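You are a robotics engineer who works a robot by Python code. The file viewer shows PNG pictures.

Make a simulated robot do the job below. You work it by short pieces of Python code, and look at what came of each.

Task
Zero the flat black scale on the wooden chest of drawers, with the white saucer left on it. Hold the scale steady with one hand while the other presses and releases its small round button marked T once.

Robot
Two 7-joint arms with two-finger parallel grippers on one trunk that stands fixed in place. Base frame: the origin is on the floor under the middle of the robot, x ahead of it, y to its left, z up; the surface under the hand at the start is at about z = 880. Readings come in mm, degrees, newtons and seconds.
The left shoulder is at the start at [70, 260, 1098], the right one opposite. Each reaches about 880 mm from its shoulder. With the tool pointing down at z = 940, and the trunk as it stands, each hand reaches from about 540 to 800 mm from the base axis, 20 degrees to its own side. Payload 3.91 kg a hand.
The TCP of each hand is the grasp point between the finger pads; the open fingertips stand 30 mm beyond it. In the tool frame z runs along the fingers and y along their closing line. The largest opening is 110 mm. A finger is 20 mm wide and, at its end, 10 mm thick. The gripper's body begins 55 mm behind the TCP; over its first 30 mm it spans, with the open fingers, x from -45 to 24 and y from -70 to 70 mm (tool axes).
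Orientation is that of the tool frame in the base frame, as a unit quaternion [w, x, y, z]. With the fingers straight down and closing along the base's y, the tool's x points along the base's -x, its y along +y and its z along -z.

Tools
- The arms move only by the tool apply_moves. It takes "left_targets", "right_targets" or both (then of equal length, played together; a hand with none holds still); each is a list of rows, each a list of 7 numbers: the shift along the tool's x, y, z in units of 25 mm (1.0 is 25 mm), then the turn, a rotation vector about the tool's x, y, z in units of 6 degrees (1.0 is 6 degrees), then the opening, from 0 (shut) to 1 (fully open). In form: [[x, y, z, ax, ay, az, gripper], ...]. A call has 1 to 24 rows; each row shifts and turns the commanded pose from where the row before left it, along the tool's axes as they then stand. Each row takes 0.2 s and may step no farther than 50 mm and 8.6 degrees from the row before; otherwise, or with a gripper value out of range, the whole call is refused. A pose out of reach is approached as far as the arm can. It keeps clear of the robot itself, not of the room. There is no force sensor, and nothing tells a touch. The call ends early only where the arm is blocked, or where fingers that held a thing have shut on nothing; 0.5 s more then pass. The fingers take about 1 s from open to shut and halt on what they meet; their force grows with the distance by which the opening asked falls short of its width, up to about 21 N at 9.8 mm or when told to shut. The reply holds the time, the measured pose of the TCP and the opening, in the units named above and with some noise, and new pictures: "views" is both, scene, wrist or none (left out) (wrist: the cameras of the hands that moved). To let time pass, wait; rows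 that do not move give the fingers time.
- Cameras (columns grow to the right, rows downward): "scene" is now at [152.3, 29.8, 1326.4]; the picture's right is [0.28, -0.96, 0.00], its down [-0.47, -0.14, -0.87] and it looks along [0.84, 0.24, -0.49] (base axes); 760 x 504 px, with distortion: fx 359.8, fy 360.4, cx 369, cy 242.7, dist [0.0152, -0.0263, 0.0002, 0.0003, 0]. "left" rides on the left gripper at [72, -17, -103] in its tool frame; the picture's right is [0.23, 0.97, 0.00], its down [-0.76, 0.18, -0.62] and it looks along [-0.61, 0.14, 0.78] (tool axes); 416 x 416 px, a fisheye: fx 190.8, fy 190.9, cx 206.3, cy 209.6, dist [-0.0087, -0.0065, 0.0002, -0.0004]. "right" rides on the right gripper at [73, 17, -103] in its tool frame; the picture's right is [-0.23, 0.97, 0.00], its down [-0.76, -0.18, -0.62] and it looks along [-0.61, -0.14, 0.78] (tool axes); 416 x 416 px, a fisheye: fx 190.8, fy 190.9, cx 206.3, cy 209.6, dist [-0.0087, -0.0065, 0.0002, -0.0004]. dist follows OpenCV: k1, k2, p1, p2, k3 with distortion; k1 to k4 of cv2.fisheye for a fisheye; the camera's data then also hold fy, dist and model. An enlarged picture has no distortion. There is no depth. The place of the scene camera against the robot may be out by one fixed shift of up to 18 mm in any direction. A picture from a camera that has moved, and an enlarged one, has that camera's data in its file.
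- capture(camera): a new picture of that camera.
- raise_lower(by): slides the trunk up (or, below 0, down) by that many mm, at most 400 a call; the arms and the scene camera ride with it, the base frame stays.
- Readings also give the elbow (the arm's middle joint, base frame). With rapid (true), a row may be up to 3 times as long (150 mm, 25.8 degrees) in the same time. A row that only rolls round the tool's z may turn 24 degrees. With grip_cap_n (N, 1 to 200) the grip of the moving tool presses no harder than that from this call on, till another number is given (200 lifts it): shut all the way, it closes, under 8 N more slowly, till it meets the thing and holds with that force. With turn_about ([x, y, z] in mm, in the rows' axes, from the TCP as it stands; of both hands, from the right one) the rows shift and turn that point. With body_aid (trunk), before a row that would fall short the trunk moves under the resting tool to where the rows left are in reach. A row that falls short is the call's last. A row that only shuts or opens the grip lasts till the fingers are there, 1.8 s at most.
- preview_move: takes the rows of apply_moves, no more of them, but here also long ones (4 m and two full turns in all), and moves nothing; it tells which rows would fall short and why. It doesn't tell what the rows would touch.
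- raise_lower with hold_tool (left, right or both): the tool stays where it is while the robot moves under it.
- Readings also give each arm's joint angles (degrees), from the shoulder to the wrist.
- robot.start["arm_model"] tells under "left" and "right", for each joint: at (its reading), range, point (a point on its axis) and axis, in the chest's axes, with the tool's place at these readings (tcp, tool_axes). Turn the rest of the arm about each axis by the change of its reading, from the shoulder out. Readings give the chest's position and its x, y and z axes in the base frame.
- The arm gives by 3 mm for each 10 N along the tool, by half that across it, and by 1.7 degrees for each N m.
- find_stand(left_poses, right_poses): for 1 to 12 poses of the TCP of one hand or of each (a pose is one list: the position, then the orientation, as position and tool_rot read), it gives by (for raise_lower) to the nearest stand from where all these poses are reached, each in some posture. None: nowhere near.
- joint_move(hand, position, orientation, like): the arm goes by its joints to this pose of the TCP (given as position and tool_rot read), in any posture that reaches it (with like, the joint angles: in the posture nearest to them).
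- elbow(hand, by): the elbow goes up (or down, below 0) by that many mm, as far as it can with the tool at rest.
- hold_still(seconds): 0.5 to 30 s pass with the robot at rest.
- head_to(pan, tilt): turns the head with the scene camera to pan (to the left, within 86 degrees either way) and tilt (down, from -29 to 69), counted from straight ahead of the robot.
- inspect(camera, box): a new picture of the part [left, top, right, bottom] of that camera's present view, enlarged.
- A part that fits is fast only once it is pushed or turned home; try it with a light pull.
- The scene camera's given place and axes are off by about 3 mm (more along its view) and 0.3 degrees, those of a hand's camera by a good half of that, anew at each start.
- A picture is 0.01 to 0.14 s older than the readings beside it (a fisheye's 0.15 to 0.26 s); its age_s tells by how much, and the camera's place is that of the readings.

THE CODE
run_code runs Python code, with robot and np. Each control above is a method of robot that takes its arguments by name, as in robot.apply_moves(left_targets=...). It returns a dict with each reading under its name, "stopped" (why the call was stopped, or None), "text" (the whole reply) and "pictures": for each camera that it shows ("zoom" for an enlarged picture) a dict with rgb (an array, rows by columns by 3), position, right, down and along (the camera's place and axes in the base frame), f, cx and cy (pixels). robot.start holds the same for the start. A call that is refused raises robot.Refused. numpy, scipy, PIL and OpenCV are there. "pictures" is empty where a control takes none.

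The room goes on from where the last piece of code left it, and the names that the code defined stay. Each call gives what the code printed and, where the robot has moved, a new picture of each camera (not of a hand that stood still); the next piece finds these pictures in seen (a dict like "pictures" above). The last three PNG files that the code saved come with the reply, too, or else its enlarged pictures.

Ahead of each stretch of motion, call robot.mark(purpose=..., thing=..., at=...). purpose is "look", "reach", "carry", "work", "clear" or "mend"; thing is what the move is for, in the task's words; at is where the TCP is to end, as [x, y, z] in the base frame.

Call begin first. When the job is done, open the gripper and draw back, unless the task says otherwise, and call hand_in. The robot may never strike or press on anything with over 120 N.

Request:
begin()

```text
The code runs in /workdir/runs/start0.
time_s: 0.0
left_position: [535.1, 237.7, 1207.5]
left_tool_rot: [0.0, -0.001, 1.0, 0.0]
left_width: 109.9
left_joint angles: [149.0, 7.2, -143.7, 70.2, -83.6, 66.8, 126.5]
left_elbow: [286.5, 287.6, 1409.6]
right_position: [445.3, -106.1, 1213.2]
right_tool_rot: [0.0, 0.0, 1.0, 0.0]
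right_width: 109.8
right_joint angles: [166.8, 0.8, -145.6, 95.7, -26.9, 72.0, -172.3]
right_elbow: [179.7, -248.4, 1461.0]
trunk travel left (down, up): [-608.0, 332.0]
chest position: [1.4, 0.8, 1097.9]
chest axes: [[1.0, 0.0004, -0.0002], [-0.0004, 1.0, 0.0], [0.0002, 0.0, 1.0]]
head pan, tilt: [16.2, 29.4]
at 0 s; pictures: scene, right, left
```

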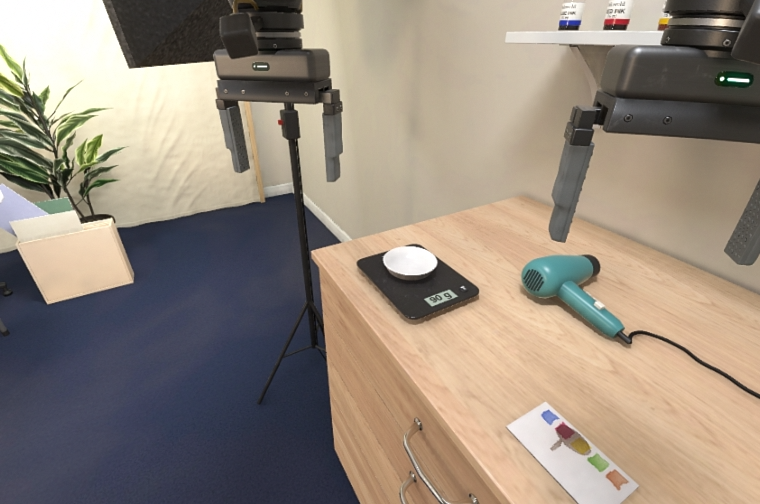

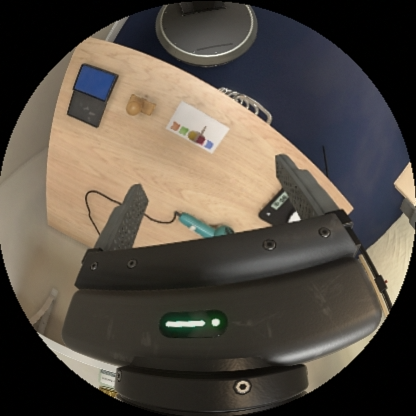

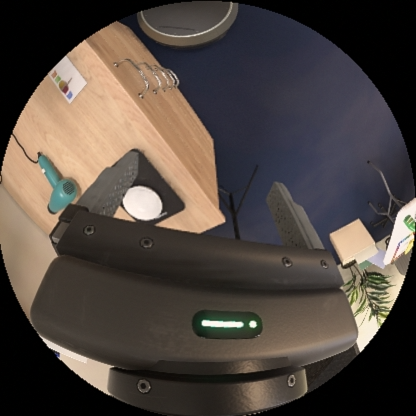

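```python
print(robot.start.keys())
for k,v in robot.start['pictures'].items():
    print(k,{a:b for a,b in v.items() if a!='rgb'})
print(robot.start['arm_model'])
z=robot.inspect(camera='scene',box=[345,225,495,335])
print(z['text'])
z1=z['pictures']['zoom']
print({a:b for a,b in z1.items() if a!='rgb'}, z1['rgb'].shape)
```

```text
dict_keys(['stopped', 'text', 'time_s', 'left_position', 'left_tool_rot', 'left_width', 'left_joint angles', 'left_elbow', 'right_position', 'right_tool_rot', 'right_width', 'right_joint angles', 'right_elbow', 'trunk travel left (down, up)', 'chest position', 'chest axes', 'head pan, tilt', 'pictures', 'arm_model'])
scene {'position': array([ 152.3,   29.8, 1326.4]), 'right': array([ 0.2788, -0.9604,  0.    ]), 'down': array([-0.4709, -0.1367, -0.8715]), 'along': array([ 0.837 ,  0.243 , -0.4903]), 'f': 359.8, 'cx': 369.0, 'cy': 242.7, 'fy': 360.4, 'dist': array([ 0.0152, -0.0263,  0.0002,  0.0003,  0.    ]), 'model': 'radial', 'age_s': 0.141}
right {'position': array([ 372.2,  -89.1, 1313.9]), 'right': array([ 2.270e-01,  9.739e-01, -9.000e-04]), 'down': array([ 0.7609, -0.1768,  0.6243]), 'along': array([ 0.6078, -0.1424, -0.7812]), 'f': 190.8, 'cx': 206.3, 'cy': 209.6, 'fy': 190.9, 'dist': array([-0.0087, -0.0065,  0.0002, -0.0004]), 'model': 'fisheye', 'age_s': 0.217}
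left {'position': array([ 462.9,  221.2, 1309.9]), 'right': array([-0.2273,  0.9739,  0.0015]), 'down': array([0.7623, 0.177 , 0.6227]), 'along': array([ 0.6061,  0.1427, -0.7825]), 'f': 190.8, 'cx': 206.3, 'cy': 209.6, 'fy': 190.9, 'dist': array([-0.0087, -0.0065,  0.0002, -0.0004]), 'model': 'fisheye', 'age_s': 0.223}
{'left': {'at': [149.0, 7.22, -143.74, 70.25, -83.65, 66.81, 126.54], 'range': [[-66.0, 170.0], [-23.0, 147.0], [-147.0, 147.0], [2.0, 144.0], [-84.0, 84.0], [-115.0, 115.0], [-172.0, 172.0]], 'point': [[69.8, 187.7, 0.1], [69.8, 260.1, 0.1], [127.8, 274.4, 96.6], [285.8, 289.4, 311.0], [492.4, 181.0, 329.4], [534.8, 238.2, 298.9], [534.8, 238.2, 243.9]], 'axis': [[0.0, -1.0, 0.0], [-0.8572, 0.0, 0.5149], [-0.5109, -0.1256, -0.8504], [0.4548, 0.8, -0.3914], [-0.2342, -0.3165, -0.9192], [-0.8036, 0.5951, -0.0001], [-0.0002, 0.0, 1.0]], 'slides': [False, False, False, False, False, False, False], 'tcp': [534.9, 238.2, 108.9], 'tool_axes': [[-1.0, -0.0004, -0.0002], [-0.0004, 1.0, 0.0], [0.0002, 0.0, -1.0]]}, 'right': {'at': [166.84, 0.79, -145.61, 95.67, -26.93, 71.98, -172.25], 'range': [[-66.0, 170.0], [-23.0, 147.0], [-147.0, 147.0], [2.0, 144.0], [-84.0, 84.0], [-115.0, 115.0], [-172.0, 172.0]], 'point': [[69.8, -187.8, 0.1], [69.8, -260.2, 0.1], [95.7, -261.8, 110.6], [180.9, -247.9, 362.9], [371.2, -115.9, 328.5], [444.2, -105.9, 304.5], [444.3, -105.9, 249.5]], 'axis': [[0.0, -1.0, 0.0], [0.9738, 0.0, -0.2276], [0.2276, -0.0138, 0.9737], [-0.5473, 0.8252, 0.1396], [0.306, 0.042, 0.9511], [-0.1351, 0.9908, -0.0003], [0.0006, -0.0002, -1.0]], 'slides': [False, False, False, False, False, False, False], 'tcp': [444.4, -106.0, 114.5], 'tool_axes': [[-1.0, -0.0003, -0.0006], [-0.0003, 1.0, -0.0002], [0.0006, -0.0002, -1.0]]}}
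4.60 times; it has an f, cx and cy of its own
{'position': array([ 152.3,   29.8, 1326.4]), 'right': array([ 0.2788, -0.9604,  0.    ]), 'down': array([-0.4709, -0.1367, -0.8715]), 'along': array([ 0.837 ,  0.243 , -0.4903]), 'f': 1654.6, 'cx': 145.8, 'cy': 81.1, 'age_s': 0.141} (505, 760, 3)
at 0 s; pictures: 002_zoom.png
```

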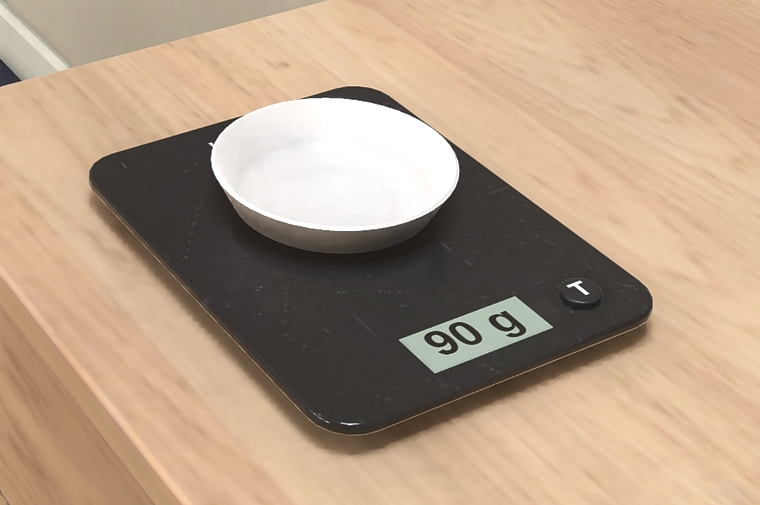

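```python
import cv2
from PIL import Image
from scipy.spatial.transform import Rotation as Rot
z2=robot.inspect(camera='left',box=[90,135,200,245])['pictures']['zoom']
z3=robot.inspect(camera='right',box=[245,170,315,240])['pictures']['zoom']
z4=robot.inspect(camera='scene',box=[400,270,490,330])['pictures']['zoom']
for z in (z2,z3,z4): print({a:b for a,b in z.items() if a!='rgb'}, z['rgb'].shape)
```

```text
{'position': array([ 462.9,  221.2, 1309.9]), 'right': array([-0.2273,  0.9739,  0.0015]), 'down': array([0.7623, 0.177 , 0.6227]), 'along': array([ 0.6061,  0.1427, -0.7825]), 'f': 579.1, 'cx': 434.9, 'cy': 284.7, 'age_s': 0.223} (416, 416, 3)
{'position': array([ 372.2,  -89.1, 1313.9]), 'right': array([ 2.270e-01,  9.739e-01, -9.000e-04]), 'down': array([ 0.7609, -0.1768,  0.6243]), 'along': array([ 0.6078, -0.1424, -0.7812]), 'f': 926.5, 'cx': -190.8, 'cy': 234.2, 'age_s': 0.217} (416, 416, 3)
{'position': array([ 152.3,   29.8, 1326.4]), 'right': array([ 0.2788, -0.9604,  0.    ]), 'down': array([-0.4709, -0.1367, -0.8715]), 'along': array([ 0.837 ,  0.243 , -0.4903]), 'f': 3035.1, 'cx': -260.3, 'cy': -229.5, 'age_s': 0.141} (505, 760, 3)
at 0 s; pictures: 003_zoom.png, 004_zoom.png, 005_zoom.png
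```

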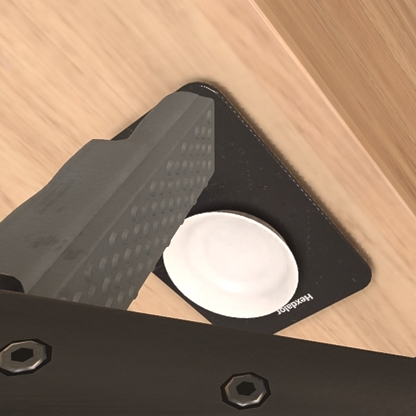

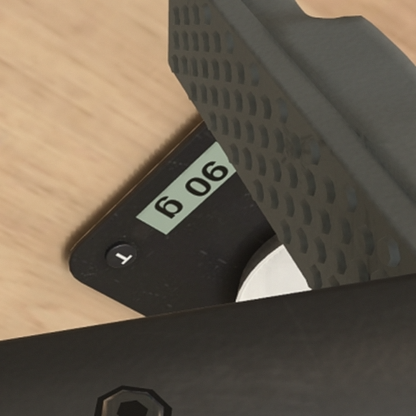

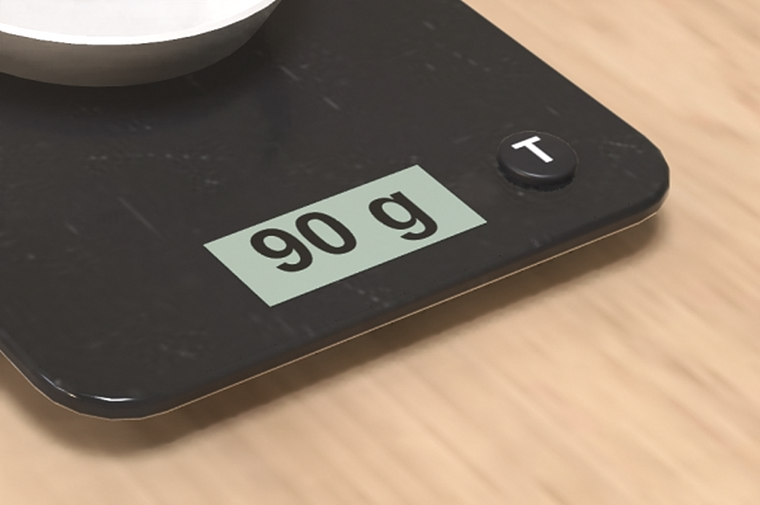

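```python
np.set_printoptions(precision=1,suppress=True)
def ray(p,u,v):
    f=p['f'];fy=p.get('fy',f)
    K=np.array([[f,0,p['cx']],[0,fy,p['cy']],[0,0,1.]])
    m=p.get('model')
    pt=np.array([[[u,v]]],float)
    if m=='fisheye': x,y=cv2.fisheye.undistortPoints(pt,K,np.array(p['dist'],float))[0,0]
    elif m=='radial': x,y=cv2.undistortPoints(pt,K,np.array(p['dist'],float))[0,0]
    else: x,y=(u-p['cx'])/f,(v-p['cy'])/fy
    d=x*np.array(p['right'])+y*np.array(p['down'])+np.array(p['along'])
    return np.array(p['position'],float),d/np.linalg.norm(d)
def onz(p,u,v,z):
    o,d=ray(p,u,v);return o+d*(z-o[2])/d[2]
def tri(*obs):
    A=np.zeros((3,3));b=np.zeros(3);rs=[ray(*o) for o in obs]
    for o,d in rs:
        M=np.eye(3)-np.outer(d,d);A+=M;b+=M@o
    X=np.linalg.solve(A,b)
    return X,[round(float(np.linalg.norm(np.cross(X-o,d))),1) for o,d in rs]
def proj(p,X):
    d=np.array(X,float)-p['position'];c=np.array([d@p['right'],d@p['down'],d@p['along']])
    f=p['f'];fy=p.get('fy',f)
    K=np.array([[f,0,p['cx']],[0,fy,p['cy']],[0,0,1.]]);m=p.get('model')
    if m=='fisheye': return cv2.fisheye.projectPoints(c.reshape(1,1,3),np.zeros(3),np.zeros(3),K,np.array(p['dist'],float))[0][0,0]
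    if m=='radial': return cv2.projectPoints(c.reshape(1,1,3),np.zeros(3),np.zeros(3),K,np.array(p['dist'],float))[0][0,0]
    return np.array([p['cx']+f*c[0]/c[2],p['cy']+fy*c[1]/c[2]])
print('button',tri((z4,537,153),(z3,121,259)))
print('disp TR',tri((z4,418,165),(z3,165,235)))
print('disp BR',tri((z4,487,222),(z3,136,216)))
print('disp BL',tri((z4,271,306),(z3,216,142)))
print('corner near-left',tri((z1,330,424),(z2,200,84)))
print('corner far-left',tri((z1,92,168),(z2,371,276)))
for zz in (890,900,905):
    print(zz,[onz(z1,u,v,zz) for u,v in [(92,168),(330,424),(650,298),(368,87),(580,290)]])
S=robot.start['pictures']
print('table corner',tri((S['scene'],311,251),(S['left'],225,221)))
```

```text
button (array([754.6,   9.9, 900.3]), [1.5, 1.5])
disp TR (array([744.1,  35.8, 898.5]), [2.0, 2.0])
disp BR (array([724.1,  19. , 900.6]), [1.8, 1.8])
disp BL (array([686.2,  62.3, 896.4]), [1.8, 1.8])
corner near-left (array([637.1,  96. , 905.9]), [1.9, 1.9])
corner far-left (array([776.1, 237.5, 909.9]), [0.3, 0.3])
890 [array([806.2, 247.2, 890. ]), array([653.4,  99.9, 890. ]), array([773.3, -19. , 890. ]), array([924.2, 130.2, 890. ]), array([770.7,  10.7, 890. ])]
900 [array([791.2, 242.2, 900. ]), array([642. ,  98.3, 900. ]), array([759. , -17.9, 900. ]), array([906.5, 127.9, 900. ]), array([756.5,  11.1, 900. ])]
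905 [array([783.7, 239.7, 905. ]), array([636.2,  97.5, 905. ]), array([751.9, -17.3, 905. ]), array([897.7, 126.8, 905. ]), array([749.5,  11.3, 905. ])]
table corner (array([810.4, 360.5, 897.3]), [1.6, 1.6])
at 0 s; pictures: none, as the robot has not moved
```

```python
cs=robot.inspect(camera='scene',box=[495,394,661,504])['pictures']['zoom']
cl=robot.inspect(camera='left',box=[35,45,100,110])['pictures']['zoom']
cr=robot.inspect(camera='right',box=[160,90,235,165])['pictures']['zoom']
```

```text
at 0 s; pictures: 006_zoom.png, 007_zoom.png, 008_zoom.png
```

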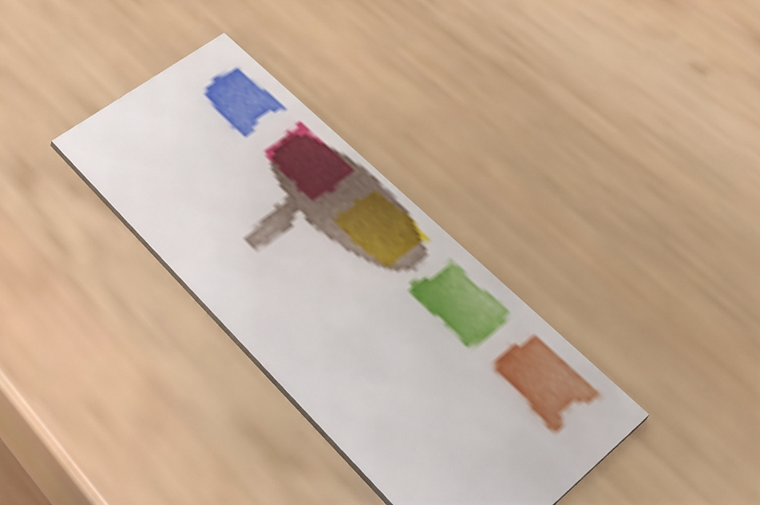

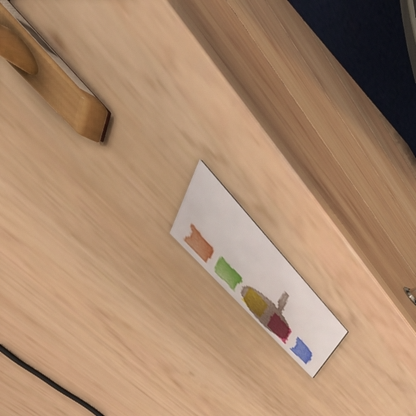

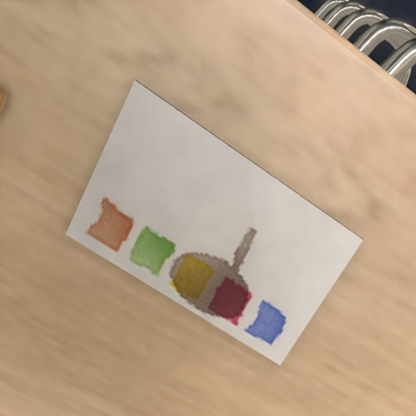

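```python
ds=robot.inspect(camera='scene',box=[505,245,661,350])['pictures']['zoom']
dl=robot.inspect(camera='left',box=[20,140,100,220])['pictures']['zoom']
dr=robot.inspect(camera='right',box=[165,185,240,260])['pictures']['zoom']
```

```text
at 0 s; pictures: 009_zoom.png, 010_zoom.png, 011_zoom.png
```

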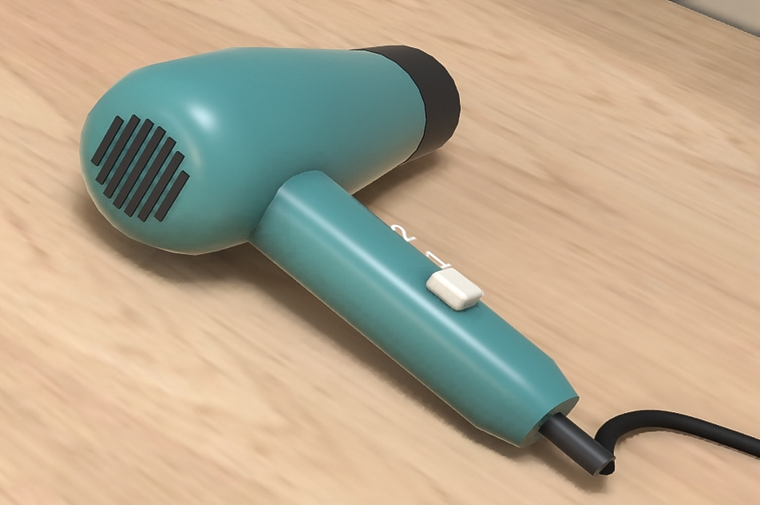

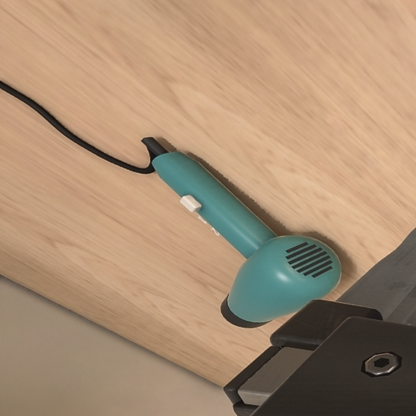

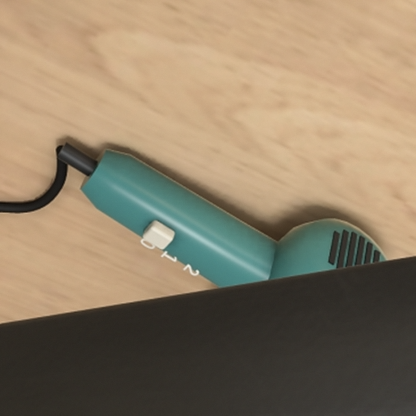

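```python
es=robot.inspect(camera='scene',box=[290,220,410,300])['pictures']['zoom']
el=robot.inspect(camera='left',box=[165,175,240,250])['pictures']['zoom']
fs=robot.inspect(camera='scene',box=[195,75,365,190])['pictures']['zoom']
```

```text
at 0 s; pictures: 012_zoom.png, 013_zoom.png, 014_zoom.png
```

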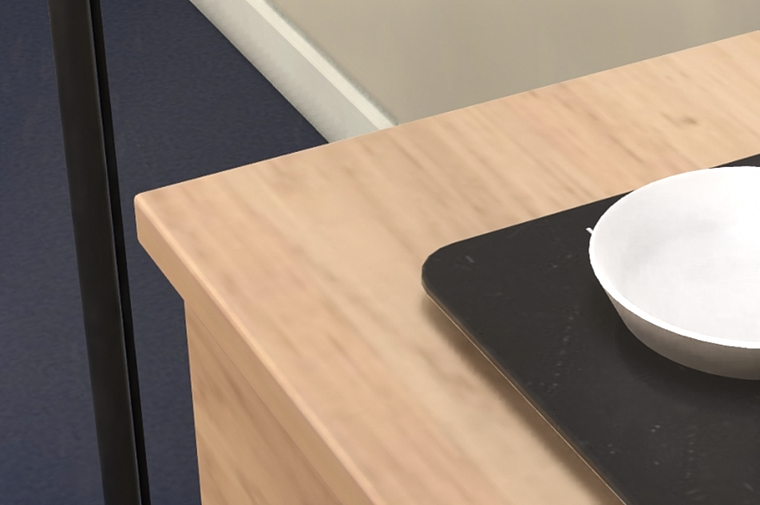

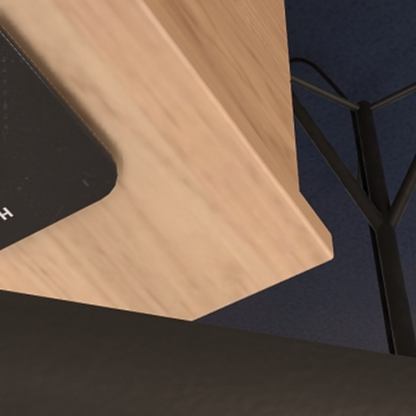

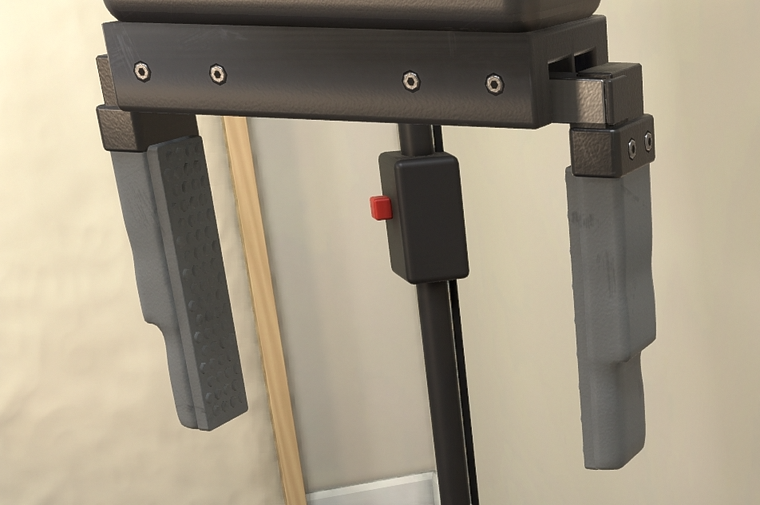

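```python
from scipy.optimize import least_squares
pts={
'cA':[('s',cs,51,143),('l',cl,347.5,331.5),('r',cr,363,240)],
'cB':[('s',cs,224,33),('l',cl,313.5,377),('r',cr,280,365.5)],
'cC':[('s',cs,648,415),('l',cl,168.5,233),('r',cr,65.5,234.5)],
'cD':[('l',cl,201,159.5),('r',cr,135.5,80)],
'sw':[('s',ds,456,283),('l',dl,189,203),('r',dr,157,237)],
'btn':[('s',z4,537,153),('r',z3,121,259)],
'dTR':[('s',z4,418,165),('r',z3,165,235)],
'dBR':[('s',z4,487,222),('r',z3,136,216)],
'dBL':[('s',z4,271,306),('r',z3,216,142)],
'tc':[('s',es,136,195),('l',el,332,259)],
'scr':[('s',es,470,259),('l',el,86,183)],
}
for k in ('cA','cB','cC','cD','sw'):
    print(k,tri(*[o[1:] for o in pts[k] if o[0]!='s']))
def corr(p,c):
    q=dict(p);R=Rot.from_rotvec(np.radians(c[3:6])).as_matrix()
    B=np.array([p['right'],p['down'],p['along']]).T
    B2=B@R
    q['position']=p['position']+B@c[:3];q['right'],q['down'],q['along']=B2.T
    return q
def bundle(pts,extra=None):
    names=list(pts)
    X0=np.concatenate([tri(*[o[1:] for o in pts[k]])[0] for k in names])
    def res(x):
        C={'s':x[0:6],'l':x[6:12],'r':x[12:18]};P=dict(zip(names,x[18:].reshape(-1,3)))
        r=[]
        for k in names:
            for c,p,u,v in pts[k]:
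                r+=list((proj(corr(p,C[c]),P[k])-[u,v])/p['f']/(0.0010 if c=='s' else 0.0016)/(2 if k in('sw','tc') else 1))
        r+=list(C['s'][:3]/10)+list(C['s'][3:]/0.3)
        for c in 'lr': r+=list(C[c][:3]/1.7)+list(C[c][3:]/0.18)
        zs=[P[k][2] for k in ('cA','cB','cC','cD')];r+=list((np.array(zs)-np.mean(zs))/0.3)
        zs=[P[k][2] for k in ('dTR','dBR','dBL','scr')];r+=list((np.array(zs)-np.mean(zs))/0.3)
        if extra: r+=extra(C,P)
        return np.array(r)
    s=least_squares(res,np.concatenate([np.zeros(18),X0]))
    x=s.x;sd=np.sqrt(np.diag(np.linalg.inv(s.jac.T@s.jac)))
    C={'s':x[0:6],'l':x[6:12],'r':x[12:18]};P=dict(zip(names,x[18:].reshape(-1,3)))
    print('cost',s.cost,{k:np.round(v,2).tolist() for k,v in C.items()})
    for k,e in zip(names,sd[18:].reshape(-1,3)):print(k,P[k],e)
    return C,P
C,P=bundle(pts)
L0=np.array(robot.start['left_position'])
for d in ([-10,55,-30],[10,55,-30],[-10,-55,-30],[-10,-65,-30],[10,-65,-30]):
    print(d,proj(fs,L0+d),proj(corr(fs,C['s']),L0+d))
```

```text
cA (array([489.1, -61.2, 881.5]), [2.0, 2.0])
cB (array([ 542.4, -114.5,  880.6]), [2.7, 2.7])
cC (array([ 452.9, -203.5,  883.5]), [1.9, 1.9])
cD (array([ 399.5, -150. ,  881.5]), [2.3, 2.3])
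sw (array([ 731.5, -212.7,  924.3]), [2.0, 2.0])
cost 8.843147991109106 {'s': [5.56, 2.35, 11.83, -0.23, -0.16, 0.16], 'l': [-0.38, 0.53, 1.08, -0.19, 0.03, -0.05], 'r': [-0.13, -0.67, -1.48, 0.06, 0.02, 0.03]}
cA [490.  -61.1 879. ] [1.7 2.  4.4]
cB [ 543.7 -114.6  879. ] [2.  2.3 4.4]
cC [ 453.9 -205.3  879.2] [1.7 3.  4.5]
cD [ 400.1 -150.4  879. ] [1.6 2.6 4.5]
sw [ 734.2 -213.1  922.7] [3.9 3.4 4.5]
btn [756.4  10.2 895.4] [5.4 1.9 5.6]
dTR [743.9  35.9 895.4] [4.4 1.8 5. ]
dBR [726.3  19.4 895.4] [4.2 1.8 5. ]
dBL [684.5  61.8 895.4] [3.8 1.7 5. ]
tc [839.3 370.7 872.9] [8.9 5.1 8.4]
scr [797.7 224.6 895.4] [4.7 2.3 5. ]
[-10, 55, -30] [247.3 447.3] [216.8 426.2]
[10, 55, -30] [285.1 425.7] [256.7 404.5]
[-10, -55, -30] [610.  485.4] [587.7 463.2]
[-10, -65, -30] [645.3 489.1] [623.8 466.8]
[10, -65, -30] [670.3 464.4] [650.4 441.9]
at 0 s; pictures: none, as the robot has not moved
```

```python
def extra(C,P):
    r=[]
    for d,uv in (([-10,55,-30],(208,431)),([10,55,-30],(248,410)),([-10,-55,-30],(584,468)),([-10,-65,-30],(619,470)),([10,-65,-30],(646,446))):
        r+=list((proj(corr(fs,C['s']),L0+d)-uv)/4.)
    r+=[(P['cA'][2]-1.5-P['tc'][2])/1.5,(P['cA'][2]-881)/4]
    return r
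C,P=bundle(pts,extra)
zt=P['dTR'][2]
Z1=corr(z1,C['s']);Z4=corr(z4,C['s'])
def line(a,b):
    d=(b-a)[:2];return a[:2],d/np.linalg.norm(d)
E={'far':[(112,153),(330,90)],'right':[(392,98),(642,282)],'left':[(95,184),(310,418)],'near':[(365,425),(636,320)]}
for k,(a,b) in E.items():
    A=onz(Z1,*a,zt);B=onz(Z1,*b,zt);print(k,A,B,np.degrees(np.arctan2(*(B-A)[1::-1])))
for zz in (915,920,925):
    Q=np.array([onz(Z1,u,v,zz) for u,v in [(211,160),(335,98),(460,165),(335,231),(250,112),(420,214)]])
    s=least_squares(lambda x:np.linalg.norm(Q[:,:2]-x[:2],axis=1)-x[2],[780,130,50]);print(zz,s.x)
    Q=np.array([onz(corr(z2,C['l']),u,v,zz) for u,v in [(220,210),(299,275),(245,317),(165,262),(270,227)]])
    s=least_squares(lambda x:np.linalg.norm(Q[:,:2]-x[:2],axis=1)-x[2],[780,130,50]);print(zz,s.x)
print('btn L,R',onz(Z4,498,153,zt+3),onz(Z4,577,156,zt+3))
g1=robot.inspect(camera='scene',box=[345,240,435,325])['pictures']['zoom']
g2=robot.inspect(camera='scene',box=[530,90,640,250])['pictures']['zoom']
```

```text
cost 10.0723232420769 {'s': [6.74, 1.04, 13.31, -0.23, -0.17, 0.27], 'l': [-1.24, 0.53, 1.35, -0.2, -0.03, -0.05], 'r': [0.26, -0.41, -1.15, 0.03, 0.04, 0.06]}
cA [490.2 -60.8 881.3] [1.6 1.4 2.6]
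cB [ 543.6 -114.1  881.3] [1.8 1.7 2.6]
cC [ 454.1 -204.2  881.5] [1.6 2.2 2.6]
cD [ 400.7 -149.5  881.3] [1.5 1.9 2.6]
sw [ 733.  -212.3  924.6] [3.2 2.7 3. ]
btn [754.7  10.  898. ] [4.8 1.4 4.2]
dTR [742.3  35.5 898.2] [3.6 1.3 3.2]
dBR [724.8  19.1 898.2] [3.5 1.3 3.2]
dBL [683.3  61.3 898.2] [3.2 1.3 3.2]
tc [833.4 366.4 879.6] [4.4 2.8 3. ]
scr [796.  223.1 898.2] [3.7 1.6 3.2]
far [804.4 231.6 898.2] [892.1 142.5 898.2] -45.431627345708904
right [892.6 110.9 898.2] [767.  -14.8 898.2] -134.98637415497558
left [776.4 231.1 898.2] [644.3 103.4 898.2] -135.96186773039562
near [646.1  82.7 898.2] [739.6 -13.2 898.2] -45.73943265215726
915 [800.7 124.2  56.2]
915 [792.6 120.2  56.4]
920 [792.9 123.   55.5]
920 [788.4 121.5  55.7]
925 [785.  121.8  54.8]
925 [784.3 122.8  55. ]
btn L,R [747.8  18.5 901.2] [751.6   1.2 901.2]
at 0 s; pictures: 015_zoom.png, 016_zoom.png
```

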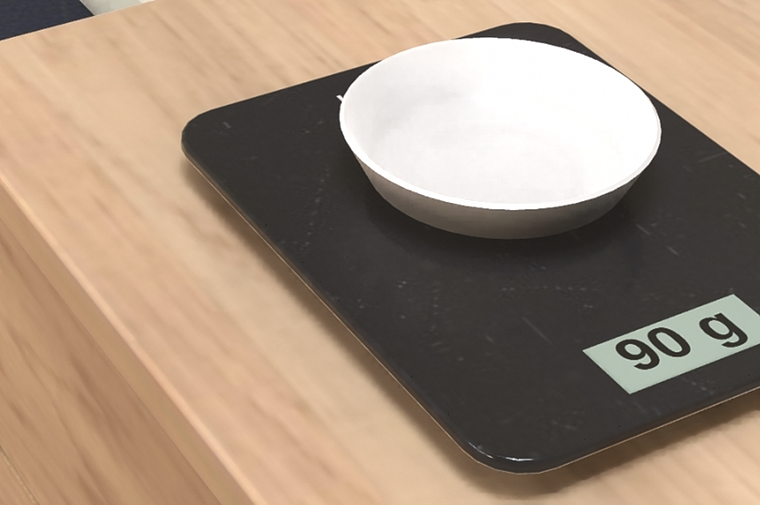

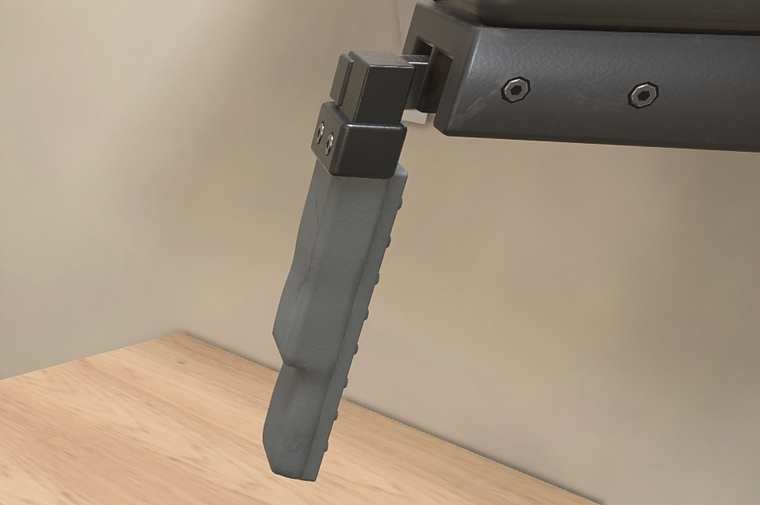

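```python
def q2R(q): return Rot.from_quat([q[1],q[2],q[3],q[0]])
def R2q(R):
    x,y,z,w=R.as_quat();return [float(w),float(x),float(y),float(z)]
DOWN=q2R([0,0,1,0])
def ori(yaw,lean=0,leandir=0):
    # lean: fingers point toward leandir (deg, base frame)
    a=np.radians(leandir);ax=np.array([np.sin(a),-np.cos(a),0])
    return Rot.from_rotvec(ax*np.radians(lean))*Rot.from_euler('z',yaw,degrees=True)*DOWN
def rows(p0,R0,poses):
    out=[];p=np.array(p0,float);R=R0
    for p1,R1,g in poses:
        d=R.inv().apply(np.array(p1)-p)/25;r=np.degrees((R.inv()*R1).as_rotvec())/6
        out.append([float(v) for v in (*d,*r,g)]);p=np.array(p1,float);R=R1
    return out
def seg(p0,R0,p1,R1,n,g):
    rv=(R0.inv()*R1).as_rotvec()
    return [(np.array(p0)+(np.array(p1)-np.array(p0))*t,R0*Rot.from_rotvec(rv*t),g) for t in np.arange(1,n+1)/n]
st=robot.start
LR0=q2R(st['left_tool_rot']);R0=np.array(st['right_position']);RR0=q2R(st['right_tool_rot'])
for name,p,R in [('far+90',[792,230,916],ori(89.5)),('far-90',[792,230,916],ori(-90.5)),('near',[649,94,916],ori(-0.5)),('near lean',[640,94,915],ori(-0.5,15,0))]:
    print('==',name)
    try: print(robot.find_stand(left_poses=[list(p)+R2q(R)])['text'])
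    except Exception as e: print(e)
    print(robot.preview_move(left_targets=rows(L0,LR0,seg(L0,LR0,p,R,14,0.7)))['text'])
for yaw in (0,30,45,90,-45):
    print('== right',yaw)
    print(robot.preview_move(right_targets=rows(R0,RR0,seg(R0,RR0,[750,10,928],ori(yaw),14,0)))['text'])
```

```text
== far+90
by: None
left hand would fall short: row 8, 9, 10, 11, 12, 13, 14 (row 8: joint 3, 5 at its end (1 is at the shoulder); short by 24.0 mm and 6.0 degrees; no clear posture reaches the last pose from here; it does with the tool turned by [0.0, -30.0, 0.0] degrees about the base axes; with body_aid the robot looks for a place from which the rows are in reach)
== far-90
by: None
left hand would fall short: row 8, 9, 10, 11, 12, 13, 14 (row 8: joint 3, 5 at its end (1 is at the shoulder); short by 24.0 mm and 5.0 degrees; no clear posture reaches the last pose from here; it does with the tool turned by [0.0, -30.0, 0.0] degrees about the base axes; with body_aid the robot looks for a place from which the rows are in reach)
== near
by: 0.0
every row is in reach
== near lean
by: 0.0
every row is in reach
== right 0
right hand would fall short: row 4, 5, 6, 7, 8, 9, 10, 11, 12, 13, 14 (row 4: joint 3, 7 at its end (1 is at the shoulder); short by 11.0 mm and 0.0 degrees; no clear posture reaches the last pose from here; with body_aid the robot looks for a place from which the rows are in reach)
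== right 30
right hand would fall short: row 2, 3, 4, 5, 6, 7, 8, 9, 10, 11, 12, 13, 14 (row 2: joint 3, 7 at its end (1 is at the shoulder); short by 31.0 mm and 2.0 degrees; no clear posture reaches the last pose from here; it does with the tool turned by [15.0, -26.0, 0.0] degrees about the base axes; with body_aid the robot looks for a place from which the rows are in reach)
== right 45
right hand would fall short: row 1, 2, 3, 4, 5, 6, 7, 8, 9, 10, 11, 12, 13, 14 (row 1: joint 3, 7 at its end (1 is at the shoulder); short by 10.0 mm and 1.0 degrees; no clear posture reaches the last pose from here; with body_aid the robot looks for a place from which the rows are in reach)
== right 90
right hand would fall short: row 1, 2, 3, 4, 5, 6, 7, 8, 9, 10, 11, 12, 13, 14 (row 1: joint 3, 7 at its end (1 is at the shoulder); short by 21.0 mm and 4.0 degrees; no clear posture reaches the last pose from here; with body_aid the robot looks for a place from which the rows are in reach)
== right -45
right hand would fall short: row 10, 11, 12, 13, 14 (row 10: joint 3, 7 at its end (1 is at the shoulder); short by 21.0 mm and 2.0 degrees; no clear posture reaches the last pose from here; with body_aid the robot looks for a place from which the rows are in reach)
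at 0 s; pictures: scene
```

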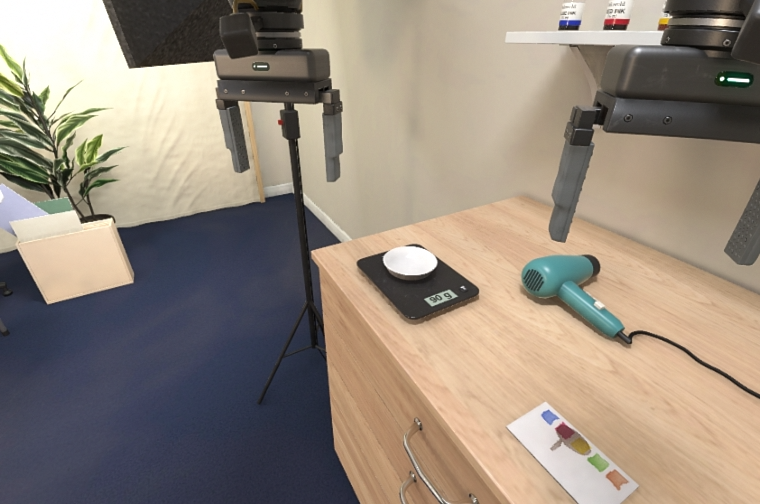

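```python
AM=st['arm_model'];CH=np.array(st['chest position'])
def rod(a,t):
    K=np.array([[0,-a[2],a[1]],[a[2],0,-a[0]],[-a[1],a[0],0]]);return np.eye(3)+np.sin(t)*K+(1-np.cos(t))*K@K
def fk(h,q):
    m=AM[h];R=np.eye(3);t=np.zeros(3);Pj=[];Aj=[]
    for i in range(7):
        a=np.array(m['axis'][i]);a=a/np.linalg.norm(a);p=np.array(m['point'][i])
        Pj.append(R@p+t+CH);Aj.append(R@a)
        Ri=rod(a,np.radians(q[i]-m['at'][i]));t=t+R@(p-Ri@p);R=R@Ri
    return R@np.array(m['tcp'])+t+CH,R@np.array(m['tool_axes']).T,np.array(Pj),np.array(Aj)
def ik(h,p,R,q0):
    rg=np.array(AM[h]['range']);Rm=R.as_matrix();q0=np.clip(q0,rg[:,0]+.1,rg[:,1]-.1)
    def f(q):
        a,b,_,_=fk(h,q);return np.concatenate([a-p,200*Rot.from_matrix(Rm.T@b).as_rotvec(),0.005*(q-q0)])
    s=least_squares(f,q0,bounds=(rg[:,0],rg[:,1]),max_nfev=60)
    return s.x,np.linalg.norm(s.fun[:6])
BT=np.array([750,10,899.])
qr=np.array(st['right_joint angles']);ql=np.array(st['left_joint angles'])
for ld in (20,40,60):
  for lean in (30,40,50):
    for yaw in (30,0,-45,-120):
        R=ori(yaw,lean,ld);p=BT+[0,0,6]-R.apply([0,0,30])
        q0=qr.copy();q0[6]=max(-172,-172-yaw)
        q,e=ik('right',p,R,q0)
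        print(ld,lean,yaw,q,round(e,1))
print(ik('left',np.array([649,94,916.]),ori(0),ql))
```

```text
20 30 30 [ 123.6  -16.  -147.    79.7  -29.6    2.1 -172. ] 104.7
20 30 0 [ 117.5  -11.4 -147.    65.4  -25.    17.8 -172. ] 19.5
20 30 -45 [ 115.8  -11.5 -147.    60.7  -25.8   22.1 -133.9] 0.0
20 30 -120 [ 115.8  -11.5 -147.    60.7  -25.8   22.1  -58.9] 0.0
20 40 30 [ 123.   -16.9 -147.    84.1  -32.7  -10.7 -172. ] 91.2
20 40 0 [ 118.5   -9.5 -147.    73.6  -22.3    3.1 -172. ] 10.1
20 40 -45 [ 117.9   -8.8 -147.    72.5  -21.3    4.3 -130.5] 0.0
20 40 -120 [ 117.9   -8.8 -147.    72.5  -21.3    4.3  -55.5] 0.0
20 50 30 [ 121.2  -17.3 -147.    87.4  -35.7  -23.5 -172. ] 78.2
20 50 0 [ 118.1   -7.9 -147.    80.9  -19.9  -13.  -172. ] 7.0
20 50 -45 [ 117.7   -6.9 -147.    80.6  -18.4  -12.6 -129.8] 0.0
20 50 -120 [ 117.7   -6.9 -147.    80.6  -18.4  -12.6  -54.8] 0.0
40 30 30 [ 122.1  -10.9 -147.    76.4  -20.4    8.9 -172. ] 107.9
40 30 0 [ 115.5   -6.6 -147.    62.6  -15.6   24.6 -172. ] 17.3
40 30 -45 [ 114.2   -6.7 -147.    59.5  -16.2   27.7 -132.7] 0.0
40 30 -120 [ 114.2   -6.7 -147.    59.5  -16.2   27.7  -57.7] 0.0
40 40 30 [ 122.3  -10.8 -147.    82.1  -21.2   -4.4 -172. ] 101.2
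40 40 0 [ 116.3   -3.1 -147.    71.4  -10.    10.7 -172. ] 14.5
40 40 -45 [ 115.5   -2.1 -147.    70.5   -8.8   11.8 -131.7] 0.0
40 40 -120 [ 115.5   -2.1 -147.    70.5   -8.8   11.8  -56.7] 0.0
40 50 30 [ 121.4  -10.5 -147.    86.8  -21.9  -17.9 -172. ] 97.0
40 50 0 [ 116.    -0.4 -147.    78.5   -5.4   -3.3 -172. ] 20.3
40 50 -45 [ 114.6    1.8 -147.    78.    -1.8   -2.5 -134.3] 0.0
40 50 -120 [ 114.6    1.8 -147.    78.    -1.8   -2.5  -59.3] 0.0
60 30 30 [  87.8   -7.3 -147.     2.    34.3   77.6 -172. ] 68.5
60 30 0 [ 110.9   -4.1 -147.    53.2   -7.8   38.4 -172. ] 12.7
60 30 -45 [ 110.    -4.5 -146.2   50.9  -10.4   40.3 -132.1] 0.0
60 30 -120 [ 110.    -4.5 -146.2   50.8  -10.4   40.3  -57.1] 0.0
60 40 30 [  85.9   -5.7 -147.     2.    39.6   71.1 -172. ] 60.3
60 40 0 [ 110.9    0.8 -147.    60.6    1.1   28.4 -172. ] 8.0
60 40 -45 [ 109.8    2.3 -142.3   60.6   -4.3   28.2 -133.7] 0.0
60 40 -120 [ 109.8    2.3 -142.3   60.6   -4.3   28.2  -58.7] 0.0
60 50 30 [ 113.6   -0.1 -147.    67.2    3.    16.9 -172. ] 109.9
60 50 0 [ 109.4    4.9 -147.    65.5    9.7   19.5 -172. ] 12.3
60 50 -45 [ 107.6    8.  -139.8   66.9    3.    18.7 -136.6] 0.0
60 50 -120 [ 107.6    8.  -139.8   66.9    3.    18.7  -61.6] 0.0
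(array([ 112. ,   -3.6, -131.2,   57.3,  -64.4,   40.9,  152.2]), np.float64(0.0005440660228663777))
at 0 s; pictures: none, as the robot has not moved
```

```python
from scipy.spatial import cKDTree
def boxpts(x,y,z,s=10):
    g=[np.linspace(a,b,max(2,int((b-a)/s)+1)) for a,b in (x,y,z)]
    return np.array(np.meshgrid(*g)).reshape(3,-1).T
def hand(h,w):
    cy=-17 if h=='left' else 17
    return np.vstack([boxpts((-10,10),(w/2,w/2+12),(-55,30)),boxpts((-10,10),(-w/2-12,-w/2),(-55,30)),boxpts((-45,24),(-70,70),(-85,-55)),boxpts((-45,35),(-70,70),(-120,-85)),boxpts((-45,45),(-45,45),(-235,-120)),boxpts((30,100),(cy-28,cy+28),(-140,-88))])
HL=hand('left',50);HR=hand('right',0)
def lowoff(R):
    c=np.array([[x,y,30] for x in(-10,10) for y in(-10,10)],float);w=R.apply(c)
    k=np.exp(-(w[:,2]-w[:,2].min())/1.5);o=(w*k[:,None]).sum(0)/k.sum();o[2]=w[:,2].min();return o
for ll in (0,15,25):
  RL=ori(-0.5,ll,0);pL=np.array([657,94,893 if ll else 887])-RL.apply([-10,0,30])
  T=cKDTree(RL.apply(HL)+pL)
  for ld in (40,55,70,80):
    for lean in (30,40,45):
      o=[]
      for yaw in (-12,-25,-40,-110):
        R=ori(yaw,lean,ld);p=BT-lowoff(R)
        o.append(round(T.query(R.apply(HR)+p)[0].min()))
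      R=ori(-25,lean,ld);q0=qr.copy();q0[6]=-150
      q,e=ik('right',BT-lowoff(R),R,q0)
      print(ll,ld,lean,o,(q,round(e,1)) if ll==0 else '')
```

```text
0 40 30 [1, 1, 1, 2] (array([ 112.3,   -7.9, -147. ,   54.4,  -16.9,   30.4, -153.7]), np.float64(0.0))
0 40 40 [1, 2, 1, 2] (array([ 114.4,   -3. , -147. ,   66.8,   -8.9,   14.2, -152. ]), np.float64(0.0))
0 40 45 [1, 2, 1, 7] (array([ 114.5,   -0.7, -146.8,   71.4,   -5.6,    6.7, -152.9]), np.float64(0.0))
0 55 30 [2, 1, 1, 1] (array([ 109.7,   -6.2, -146.8,   49.2,  -11.6,   38.9, -152.4]), np.float64(0.0))
0 55 40 [4, 4, 3, 9] (array([ 110.2,    0.7, -142.9,   60.3,   -5.6,   25.4, -153.9]), np.float64(0.0))
0 55 45 [12, 6, 2, 14] (array([ 109.7,    3.7, -141.8,   64.3,   -2.1,   19.6, -155.2]), np.float64(0.0))
0 70 30 [6, 2, 2, 3] (array([ 105.9,   -6.1, -144.7,   40.8,  -10.8,   50. , -152.7]), np.float64(0.0))
0 70 40 [21, 8, 3, 18] (array([ 105.8,    1.6, -138.5,   51.3,   -5.6,   39.4, -154.5]), np.float64(0.0))
0 70 45 [29, 17, 10, 24] (array([ 104.9,    4.9, -136.3,   54.9,   -2.3,   35.4, -155.4]), np.float64(0.0))
0 80 30 [7, 1, 1, 7] (array([ 102.1,   -7.9, -145.3,   30.6,   -9.5,   60.7, -151.6]), np.float64(0.0))
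0 80 40 [28, 13, 14, 21] (array([ 102.1,   -0.1, -136.3,   41.1,   -7. ,   51.6, -154.8]), np.float64(0.0))
0 80 45 [38, 25, 22, 28] (array([ 101. ,    3.2, -132.9,   44.4,   -4.5,   48.6, -155.7]), np.float64(0.0))
15 40 30 [1, 1, 1, 2] 
15 40 40 [1, 1, 1, 5] 
15 40 45 [3, 2, 1, 5] 
15 55 30 [3, 2, 2, 8] 
15 55 40 [8, 3, 2, 12] 
15 55 45 [14, 5, 3, 19] 
15 70 30 [2, 2, 3, 13] 
15 70 40 [21, 7, 6, 18] 
15 70 45 [31, 17, 11, 24] 
15 80 30 [8, 7, 7, 18] 
15 80 40 [28, 14, 21, 24] 
15 80 45 [38, 24, 28, 30] 
25 40 30 [3, 2, 3, 10] 
25 40 40 [2, 3, 2, 3] 
25 40 45 [2, 1, 2, 9] 
25 55 30 [4, 6, 3, 21] 
25 55 40 [9, 2, 4, 20] 
25 55 45 [13, 5, 3, 23] 
25 70 30 [11, 12, 11, 27] 
25 70 40 [21, 16, 19, 28] 
25 70 45 [30, 19, 24, 31] 
25 80 30 [19, 21, 22, 30] 
25 80 40 [30, 30, 34, 35] 
25 80 45 [39, 36, 41, 38]
at 0 s; pictures: none, as the robot has not moved
```

```python
DS=corr(ds,C['s']);DL=corr(dl,C['l'])
gr=tri((DS,140,167),(DL,310,259));nz=tri((DS,425,100),(DL,243,310));ce=tri((DS,603,463),(DL,149,142))
print(gr,nz,ce)
def sph(c,r,n=300):
    i=np.arange(n)+.5;ph=np.arccos(1-2*i/n);th=np.pi*(1+5**.5)*i
    return c+r*np.c_[np.cos(th)*np.sin(ph),np.sin(th)*np.sin(ph),np.cos(ph)]
a=gr[0];b=nz[0];u=(b-a)/np.linalg.norm(b-a)
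OB=[sph(a+u*t,r) for t,r in((36,42),(60,42),(85,38),(110,32),(135,30))]
h0=a+u*50
OB+=[sph(h0+(ce[0]-h0)*t,22,100) for t in np.linspace(0,.9,10)]
OB+=[np.array([[785+56*np.cos(t),122+56*np.sin(t),926] for t in np.linspace(0,6.28,60)])]
TO=cKDTree(np.vstack(OB))
res=[]
TLs={}
for ll in (0,15,25):
    RL=ori(-0.5,ll,0);pL=np.array([655,94,893 if ll else 887])-RL.apply([-10,0,30]);TLs[ll]=cKDTree(RL.apply(HL)+pL)
for ld in (25,45,60,70,80):
  for lean in (15,20,25,30,35):
    R=ori(-60,lean,ld);q0=np.array([110,-5,-140,50,-10,40,-120.])
    q,e=ik('right',BT-lowoff(R),R,q0)
    if e>0.5: continue
    s=''
    for yaw in (-12,-70,-100,-120,-140,-160):
        R=ori(yaw,lean,ld);W=R.apply(HR)+BT-lowoff(R)
        s+=' |%d: '%yaw+','.join('%d'%TLs[l].query(W)[0].min() for l in TLs)+' o%d'%TO.query(W)[0].min()
    print(ld,lean,'elb %d'%q[3],s)
for lean in (8,12,15,20):
  for yaw in (89.5,-90.5):
    R=ori(yaw,lean,0);q0=np.array([105,-5,-130,30,-60,50,152-yaw if yaw>0 else -120.])
    print(lean,yaw,ik('left',np.array([792,235,888.])-R.apply([0,0,30]),R,q0))
```

```text
(array([ 775.3, -111.6,  926.5]), [0.5, 0.5]) (array([ 901.7, -244.7,  900.7]), [1.1, 1.1]) (array([ 691.7, -256.9,  890.6]), [0.0, 0.0])
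25 20 elb 31  |-12: 1,1,2 o43 |-70: 0,5,15 o43 |-100: 0,3,13 o45 |-120: 0,1,13 o46 |-140: 0,1,4 o45 |-160: 0,4,11 o42
25 25 elb 48  |-12: 0,0,1 o43 |-70: 0,2,14 o43 |-100: 1,1,4 o45 |-120: 0,1,7 o46 |-140: 1,1,2 o46 |-160: 1,1,4 o43
25 30 elb 57  |-12: 1,0,1 o43 |-70: 0,1,10 o42 |-100: 1,1,2 o44 |-120: 1,1,2 o47 |-140: 1,2,1 o46 |-160: 1,1,1 o42
25 35 elb 64  |-12: 1,1,0 o43 |-70: 1,0,1 o42 |-100: 0,1,1 o44 |-120: 1,1,1 o47 |-140: 1,1,3 o47 |-160: 0,2,1 o42
45 20 elb 30  |-12: 0,1,2 o40 |-70: 0,16,21 o39 |-100: 2,6,20 o45 |-120: 1,6,21 o41 |-140: 1,3,6 o42 |-160: 2,4,17 o39
45 25 elb 46  |-12: 1,1,2 o36 |-70: 0,14,24 o38 |-100: 1,1,16 o45 |-120: 1,6,19 o35 |-140: 1,2,6 o42 |-160: 2,0,11 o38
45 30 elb 54  |-12: 2,1,0 o32 |-70: 2,3,26 o38 |-100: 2,5,11 o45 |-120: 0,5,17 o31 |-140: 2,1,8 o40 |-160: 1,1,6 o38
45 35 elb 61  |-12: 2,1,3 o28 |-70: 1,2,22 o38 |-100: 7,7,8 o44 |-120: 2,3,15 o27 |-140: 1,1,7 o39 |-160: 0,1,3 o38
60 25 elb 39  |-12: 1,2,6 o27 |-70: 0,29,34 o38 |-100: 2,10,24 o45 |-120: 1,10,23 o28 |-140: 1,6,11 o37 |-160: 0,5,20 o37
60 30 elb 47  |-12: 2,3,4 o20 |-70: 1,23,39 o38 |-100: 9,11,23 o38 |-120: 2,11,23 o23 |-140: 2,3,12 o34 |-160: 1,1,16 o38
60 35 elb 53  |-12: 6,4,4 o15 |-70: 2,16,40 o38 |-100: 14,16,25 o31 |-120: 4,9,23 o17 |-140: 2,6,15 o31 |-160: 2,4,12 o34
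70 25 elb 28  |-12: 1,2,11 o22 |-70: 2,36,41 o38 |-100: 6,13,28 o40 |-120: 3,12,25 o26 |-140: 2,4,14 o32 |-160: 2,12,26 o37
70 30 elb 38  |-12: 4,0,12 o16 |-70: 5,35,47 o38 |-100: 12,15,28 o33 |-120: 2,12,26 o21 |-140: 2,9,18 o28 |-160: 2,10,24 o32
70 35 elb 45  |-12: 12,11,14 o11 |-70: 4,31,53 o38 |-100: 19,20,30 o26 |-120: 5,14,26 o16 |-140: 5,12,21 o25 |-160: 4,8,21 o27
80 30 elb 24  |-12: 7,6,20 o15 |-70: 10,45,51 o38 |-100: 14,19,32 o30 |-120: 2,19,31 o18 |-140: 4,16,24 o24 |-160: 3,17,33 o28
80 35 elb 31  |-12: 16,17,23 o8 |-70: 13,46,57 o39 |-100: 22,25,35 o22 |-120: 3,22,34 o12 |-140: 8,22,30 o19 |-160: 4,18,33 o21
8 89.5 (array([ 86.4,  -2. ,  -0.4,   9.5,  -1.2, -87.9,  92.8]), np.float64(0.04616215421090084))
8 -90.5 (array([ 101.4,   -1.2, -147. ,   23.1,  -54.9,   50.2,   41.9]), np.float64(25.027521317850667))
12 89.5 (array([ 90. ,   1.7,  -7. ,   2. , -36. , -77.6, 124.7]), np.float64(0.002288821699577201))
12 -90.5 (array([ 101.2,   -1.5, -147. ,   22.5,  -54.4,   49. ,   42.2]), np.float64(13.020147418171279))
15 89.5 (array([ 90.6,   2.9, -14.3,   2. , -49.5, -70.7, 138.1]), np.float64(0.0030673221654123157))
15 -90.5 (array([ 100.9,   -1.7, -147. ,   22. ,  -54. ,   48. ,   42.4]), np.float64(4.051318911253719))
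20 89.5 (array([ 93. ,   3.1, -39. ,   2. , -66.6, -48. , 159.7]), np.float64(0.007783320909737873))
20 -90.5 (array([  96.9,   -3.5, -127.8,    8.5,  -68.2,   33.1,   22.6]), np.float64(0.0046732248172068))
at 0 s; pictures: none, as the robot has not moved
```

```python
RL=ori(-0.5,20,0);RR=ori(-70,30,68)
pLg=np.array([655,94,895.])-RL.apply([-10,0,30])
pRp=np.array([750,10,901.])-lowoff(RR)
pLh=pLg-RL.apply([0,0,55]);pRh=pRp+np.array([0,-10,60])
print(pLg,pLh,pRp,pRh)
def ease(n): 
    t=np.arange(1,n+1)/n;return t*t*(3-2*t)
def path(p0,Ra,p1,Rb,n,g0,g1,lift=0):
    rv=(Ra.inv()*Rb).as_rotvec();p0=np.array(p0,float);p1=np.array(p1,float)
    return [(p0+(p1-p0)*s+np.array([0,0,lift*4*s*(1-s)]),Ra*Rot.from_rotvec(rv*s),float(np.clip(g0+(g1-g0)*s,0,1))) for s in ease(n)]
n=16
PL=path(L0,LR0,pLh,RL,n,1,0.62);PR=path(R0,RR0,pRh,RR,n,1,0)
q1=ql.copy();q2=qr.copy()
for a,b in zip(PL,PR):
    q1,e1=ik('left',a[0],a[1],q1);q2,e2=ik('right',b[0],b[1],q2)
    W=b[1].apply(hand('right',110*b[2]))+b[0]
    print(round(cKDTree(a[1].apply(hand('left',110*a[2]))+a[0]).query(W)[0].min()),round(TO.query(W)[0].min()),q1,round(e1),q2,round(e2))
print('final',cKDTree(RL.apply(HL)+pLg).query(RR.apply(HR)+pRp)[0].min(),cKDTree(RL.apply(HL)+pLg).query(RR.apply(HR)+pRh)[0].min())
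print(robot.preview_move(left_targets=rows(L0,LR0,PL+[(pLg,RL,.6),(pLg,RL,.6)]),right_targets=rows(R0,RR0,PR+[(pRh,RR,0),(pRp-[0,0,5],RR,0)]))['text'])
```

```text
[635.3  94.1 919.8] [616.5  94.1 971.5] [749.5   7.  934. ] [749.5  -3.  994. ]
202 363 [ 148.9    7.8 -142.2   71.   -83.5   65.6  128. ] 0 [ 166.3    1.  -145.6   95.4  -26.9   71.8 -171.5] 0
197 354 [ 148.1    9.2 -139.1   72.7  -82.6   62.6  131.4] 0 [ 164.3    1.3 -145.    94.4  -27.3   70.8 -169.4] 0
186 339 [ 146.9   10.9 -135.3   75.1  -81.    58.7  136.2] 0 [ 161.3    1.7 -144.2   92.9  -27.8   69.3 -166.2] 0
169 321 [ 145.2   12.5 -131.5   78.   -78.8   54.3  141.5] 0 [ 157.4    2.2 -143.2   90.7  -28.4   67.4 -162.3] 0
151 301 [ 143.3   13.7 -128.3   81.   -76.4   49.7  146.8] 0 [ 153.     2.7 -142.1   87.9  -29.    65.2 -157.8] 0
133 280 [ 141.    14.5 -125.7   83.8  -73.9   44.9  151.8] 0 [ 148.1    3.  -140.8   84.4  -29.5   62.9 -153.1] 0
110 250 [ 138.6   14.7 -123.7   86.3  -71.4   40.2  156.2] 0 [ 142.9    3.1 -139.6   80.4  -30.    60.5 -148.4] 0
84 219 [ 136.1   14.4 -122.4   88.3  -69.1   35.5  160.1] 0 [ 137.7    3.  -138.3   75.7  -30.4   58.3 -143.7] 0
61 190 [ 133.7   13.8 -121.6   89.7  -67.    30.9  163.3] 0 [ 132.6    2.5 -137.1   70.6  -30.6   56.2 -139.3] 0
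40 162 [ 131.3   12.8 -121.2   90.7  -65.2   26.6  166. ] 0 [ 127.7    1.7 -136.    64.9  -30.7   54.6 -135.3] 0
37 136 [ 129.    11.6 -121.1   91.2  -63.6   22.6  168.1] 0 [ 123.     0.5 -135.1   58.9  -30.7   53.4 -131.7] 0
32 113 [ 127.    10.4 -121.2   91.3  -62.2   19.2  169.7] 0 [ 118.8   -1.1 -134.6   52.7  -30.5   52.8 -128.5] 0
37 94 [ 125.3    9.3 -121.4   91.2  -61.2   16.4  170.9] 0 [ 115.    -2.8 -134.5   46.5  -30.2   52.9 -125.8] 0
52 80 [ 124.     8.3 -121.6   90.9  -60.4   14.2  171.7] 0 [ 112.    -4.5 -134.8   40.8  -29.7   53.6 -123.6] 0
60 71 [ 122.8    7.8 -121.3   90.6  -60.4   12.6  172. ] 0 [ 109.9   -5.9 -135.3   36.6  -29.1   54.4 -122.1] 0
58 68 [ 122.3    7.7 -121.    90.5  -60.6   12.   172. ] 0 [ 109.1   -6.4 -135.6   34.9  -28.9   54.8 -121.5] 0
final 43.68347231036095 54.78801386269668
every row is in reach
at 0 s; pictures: scene
```

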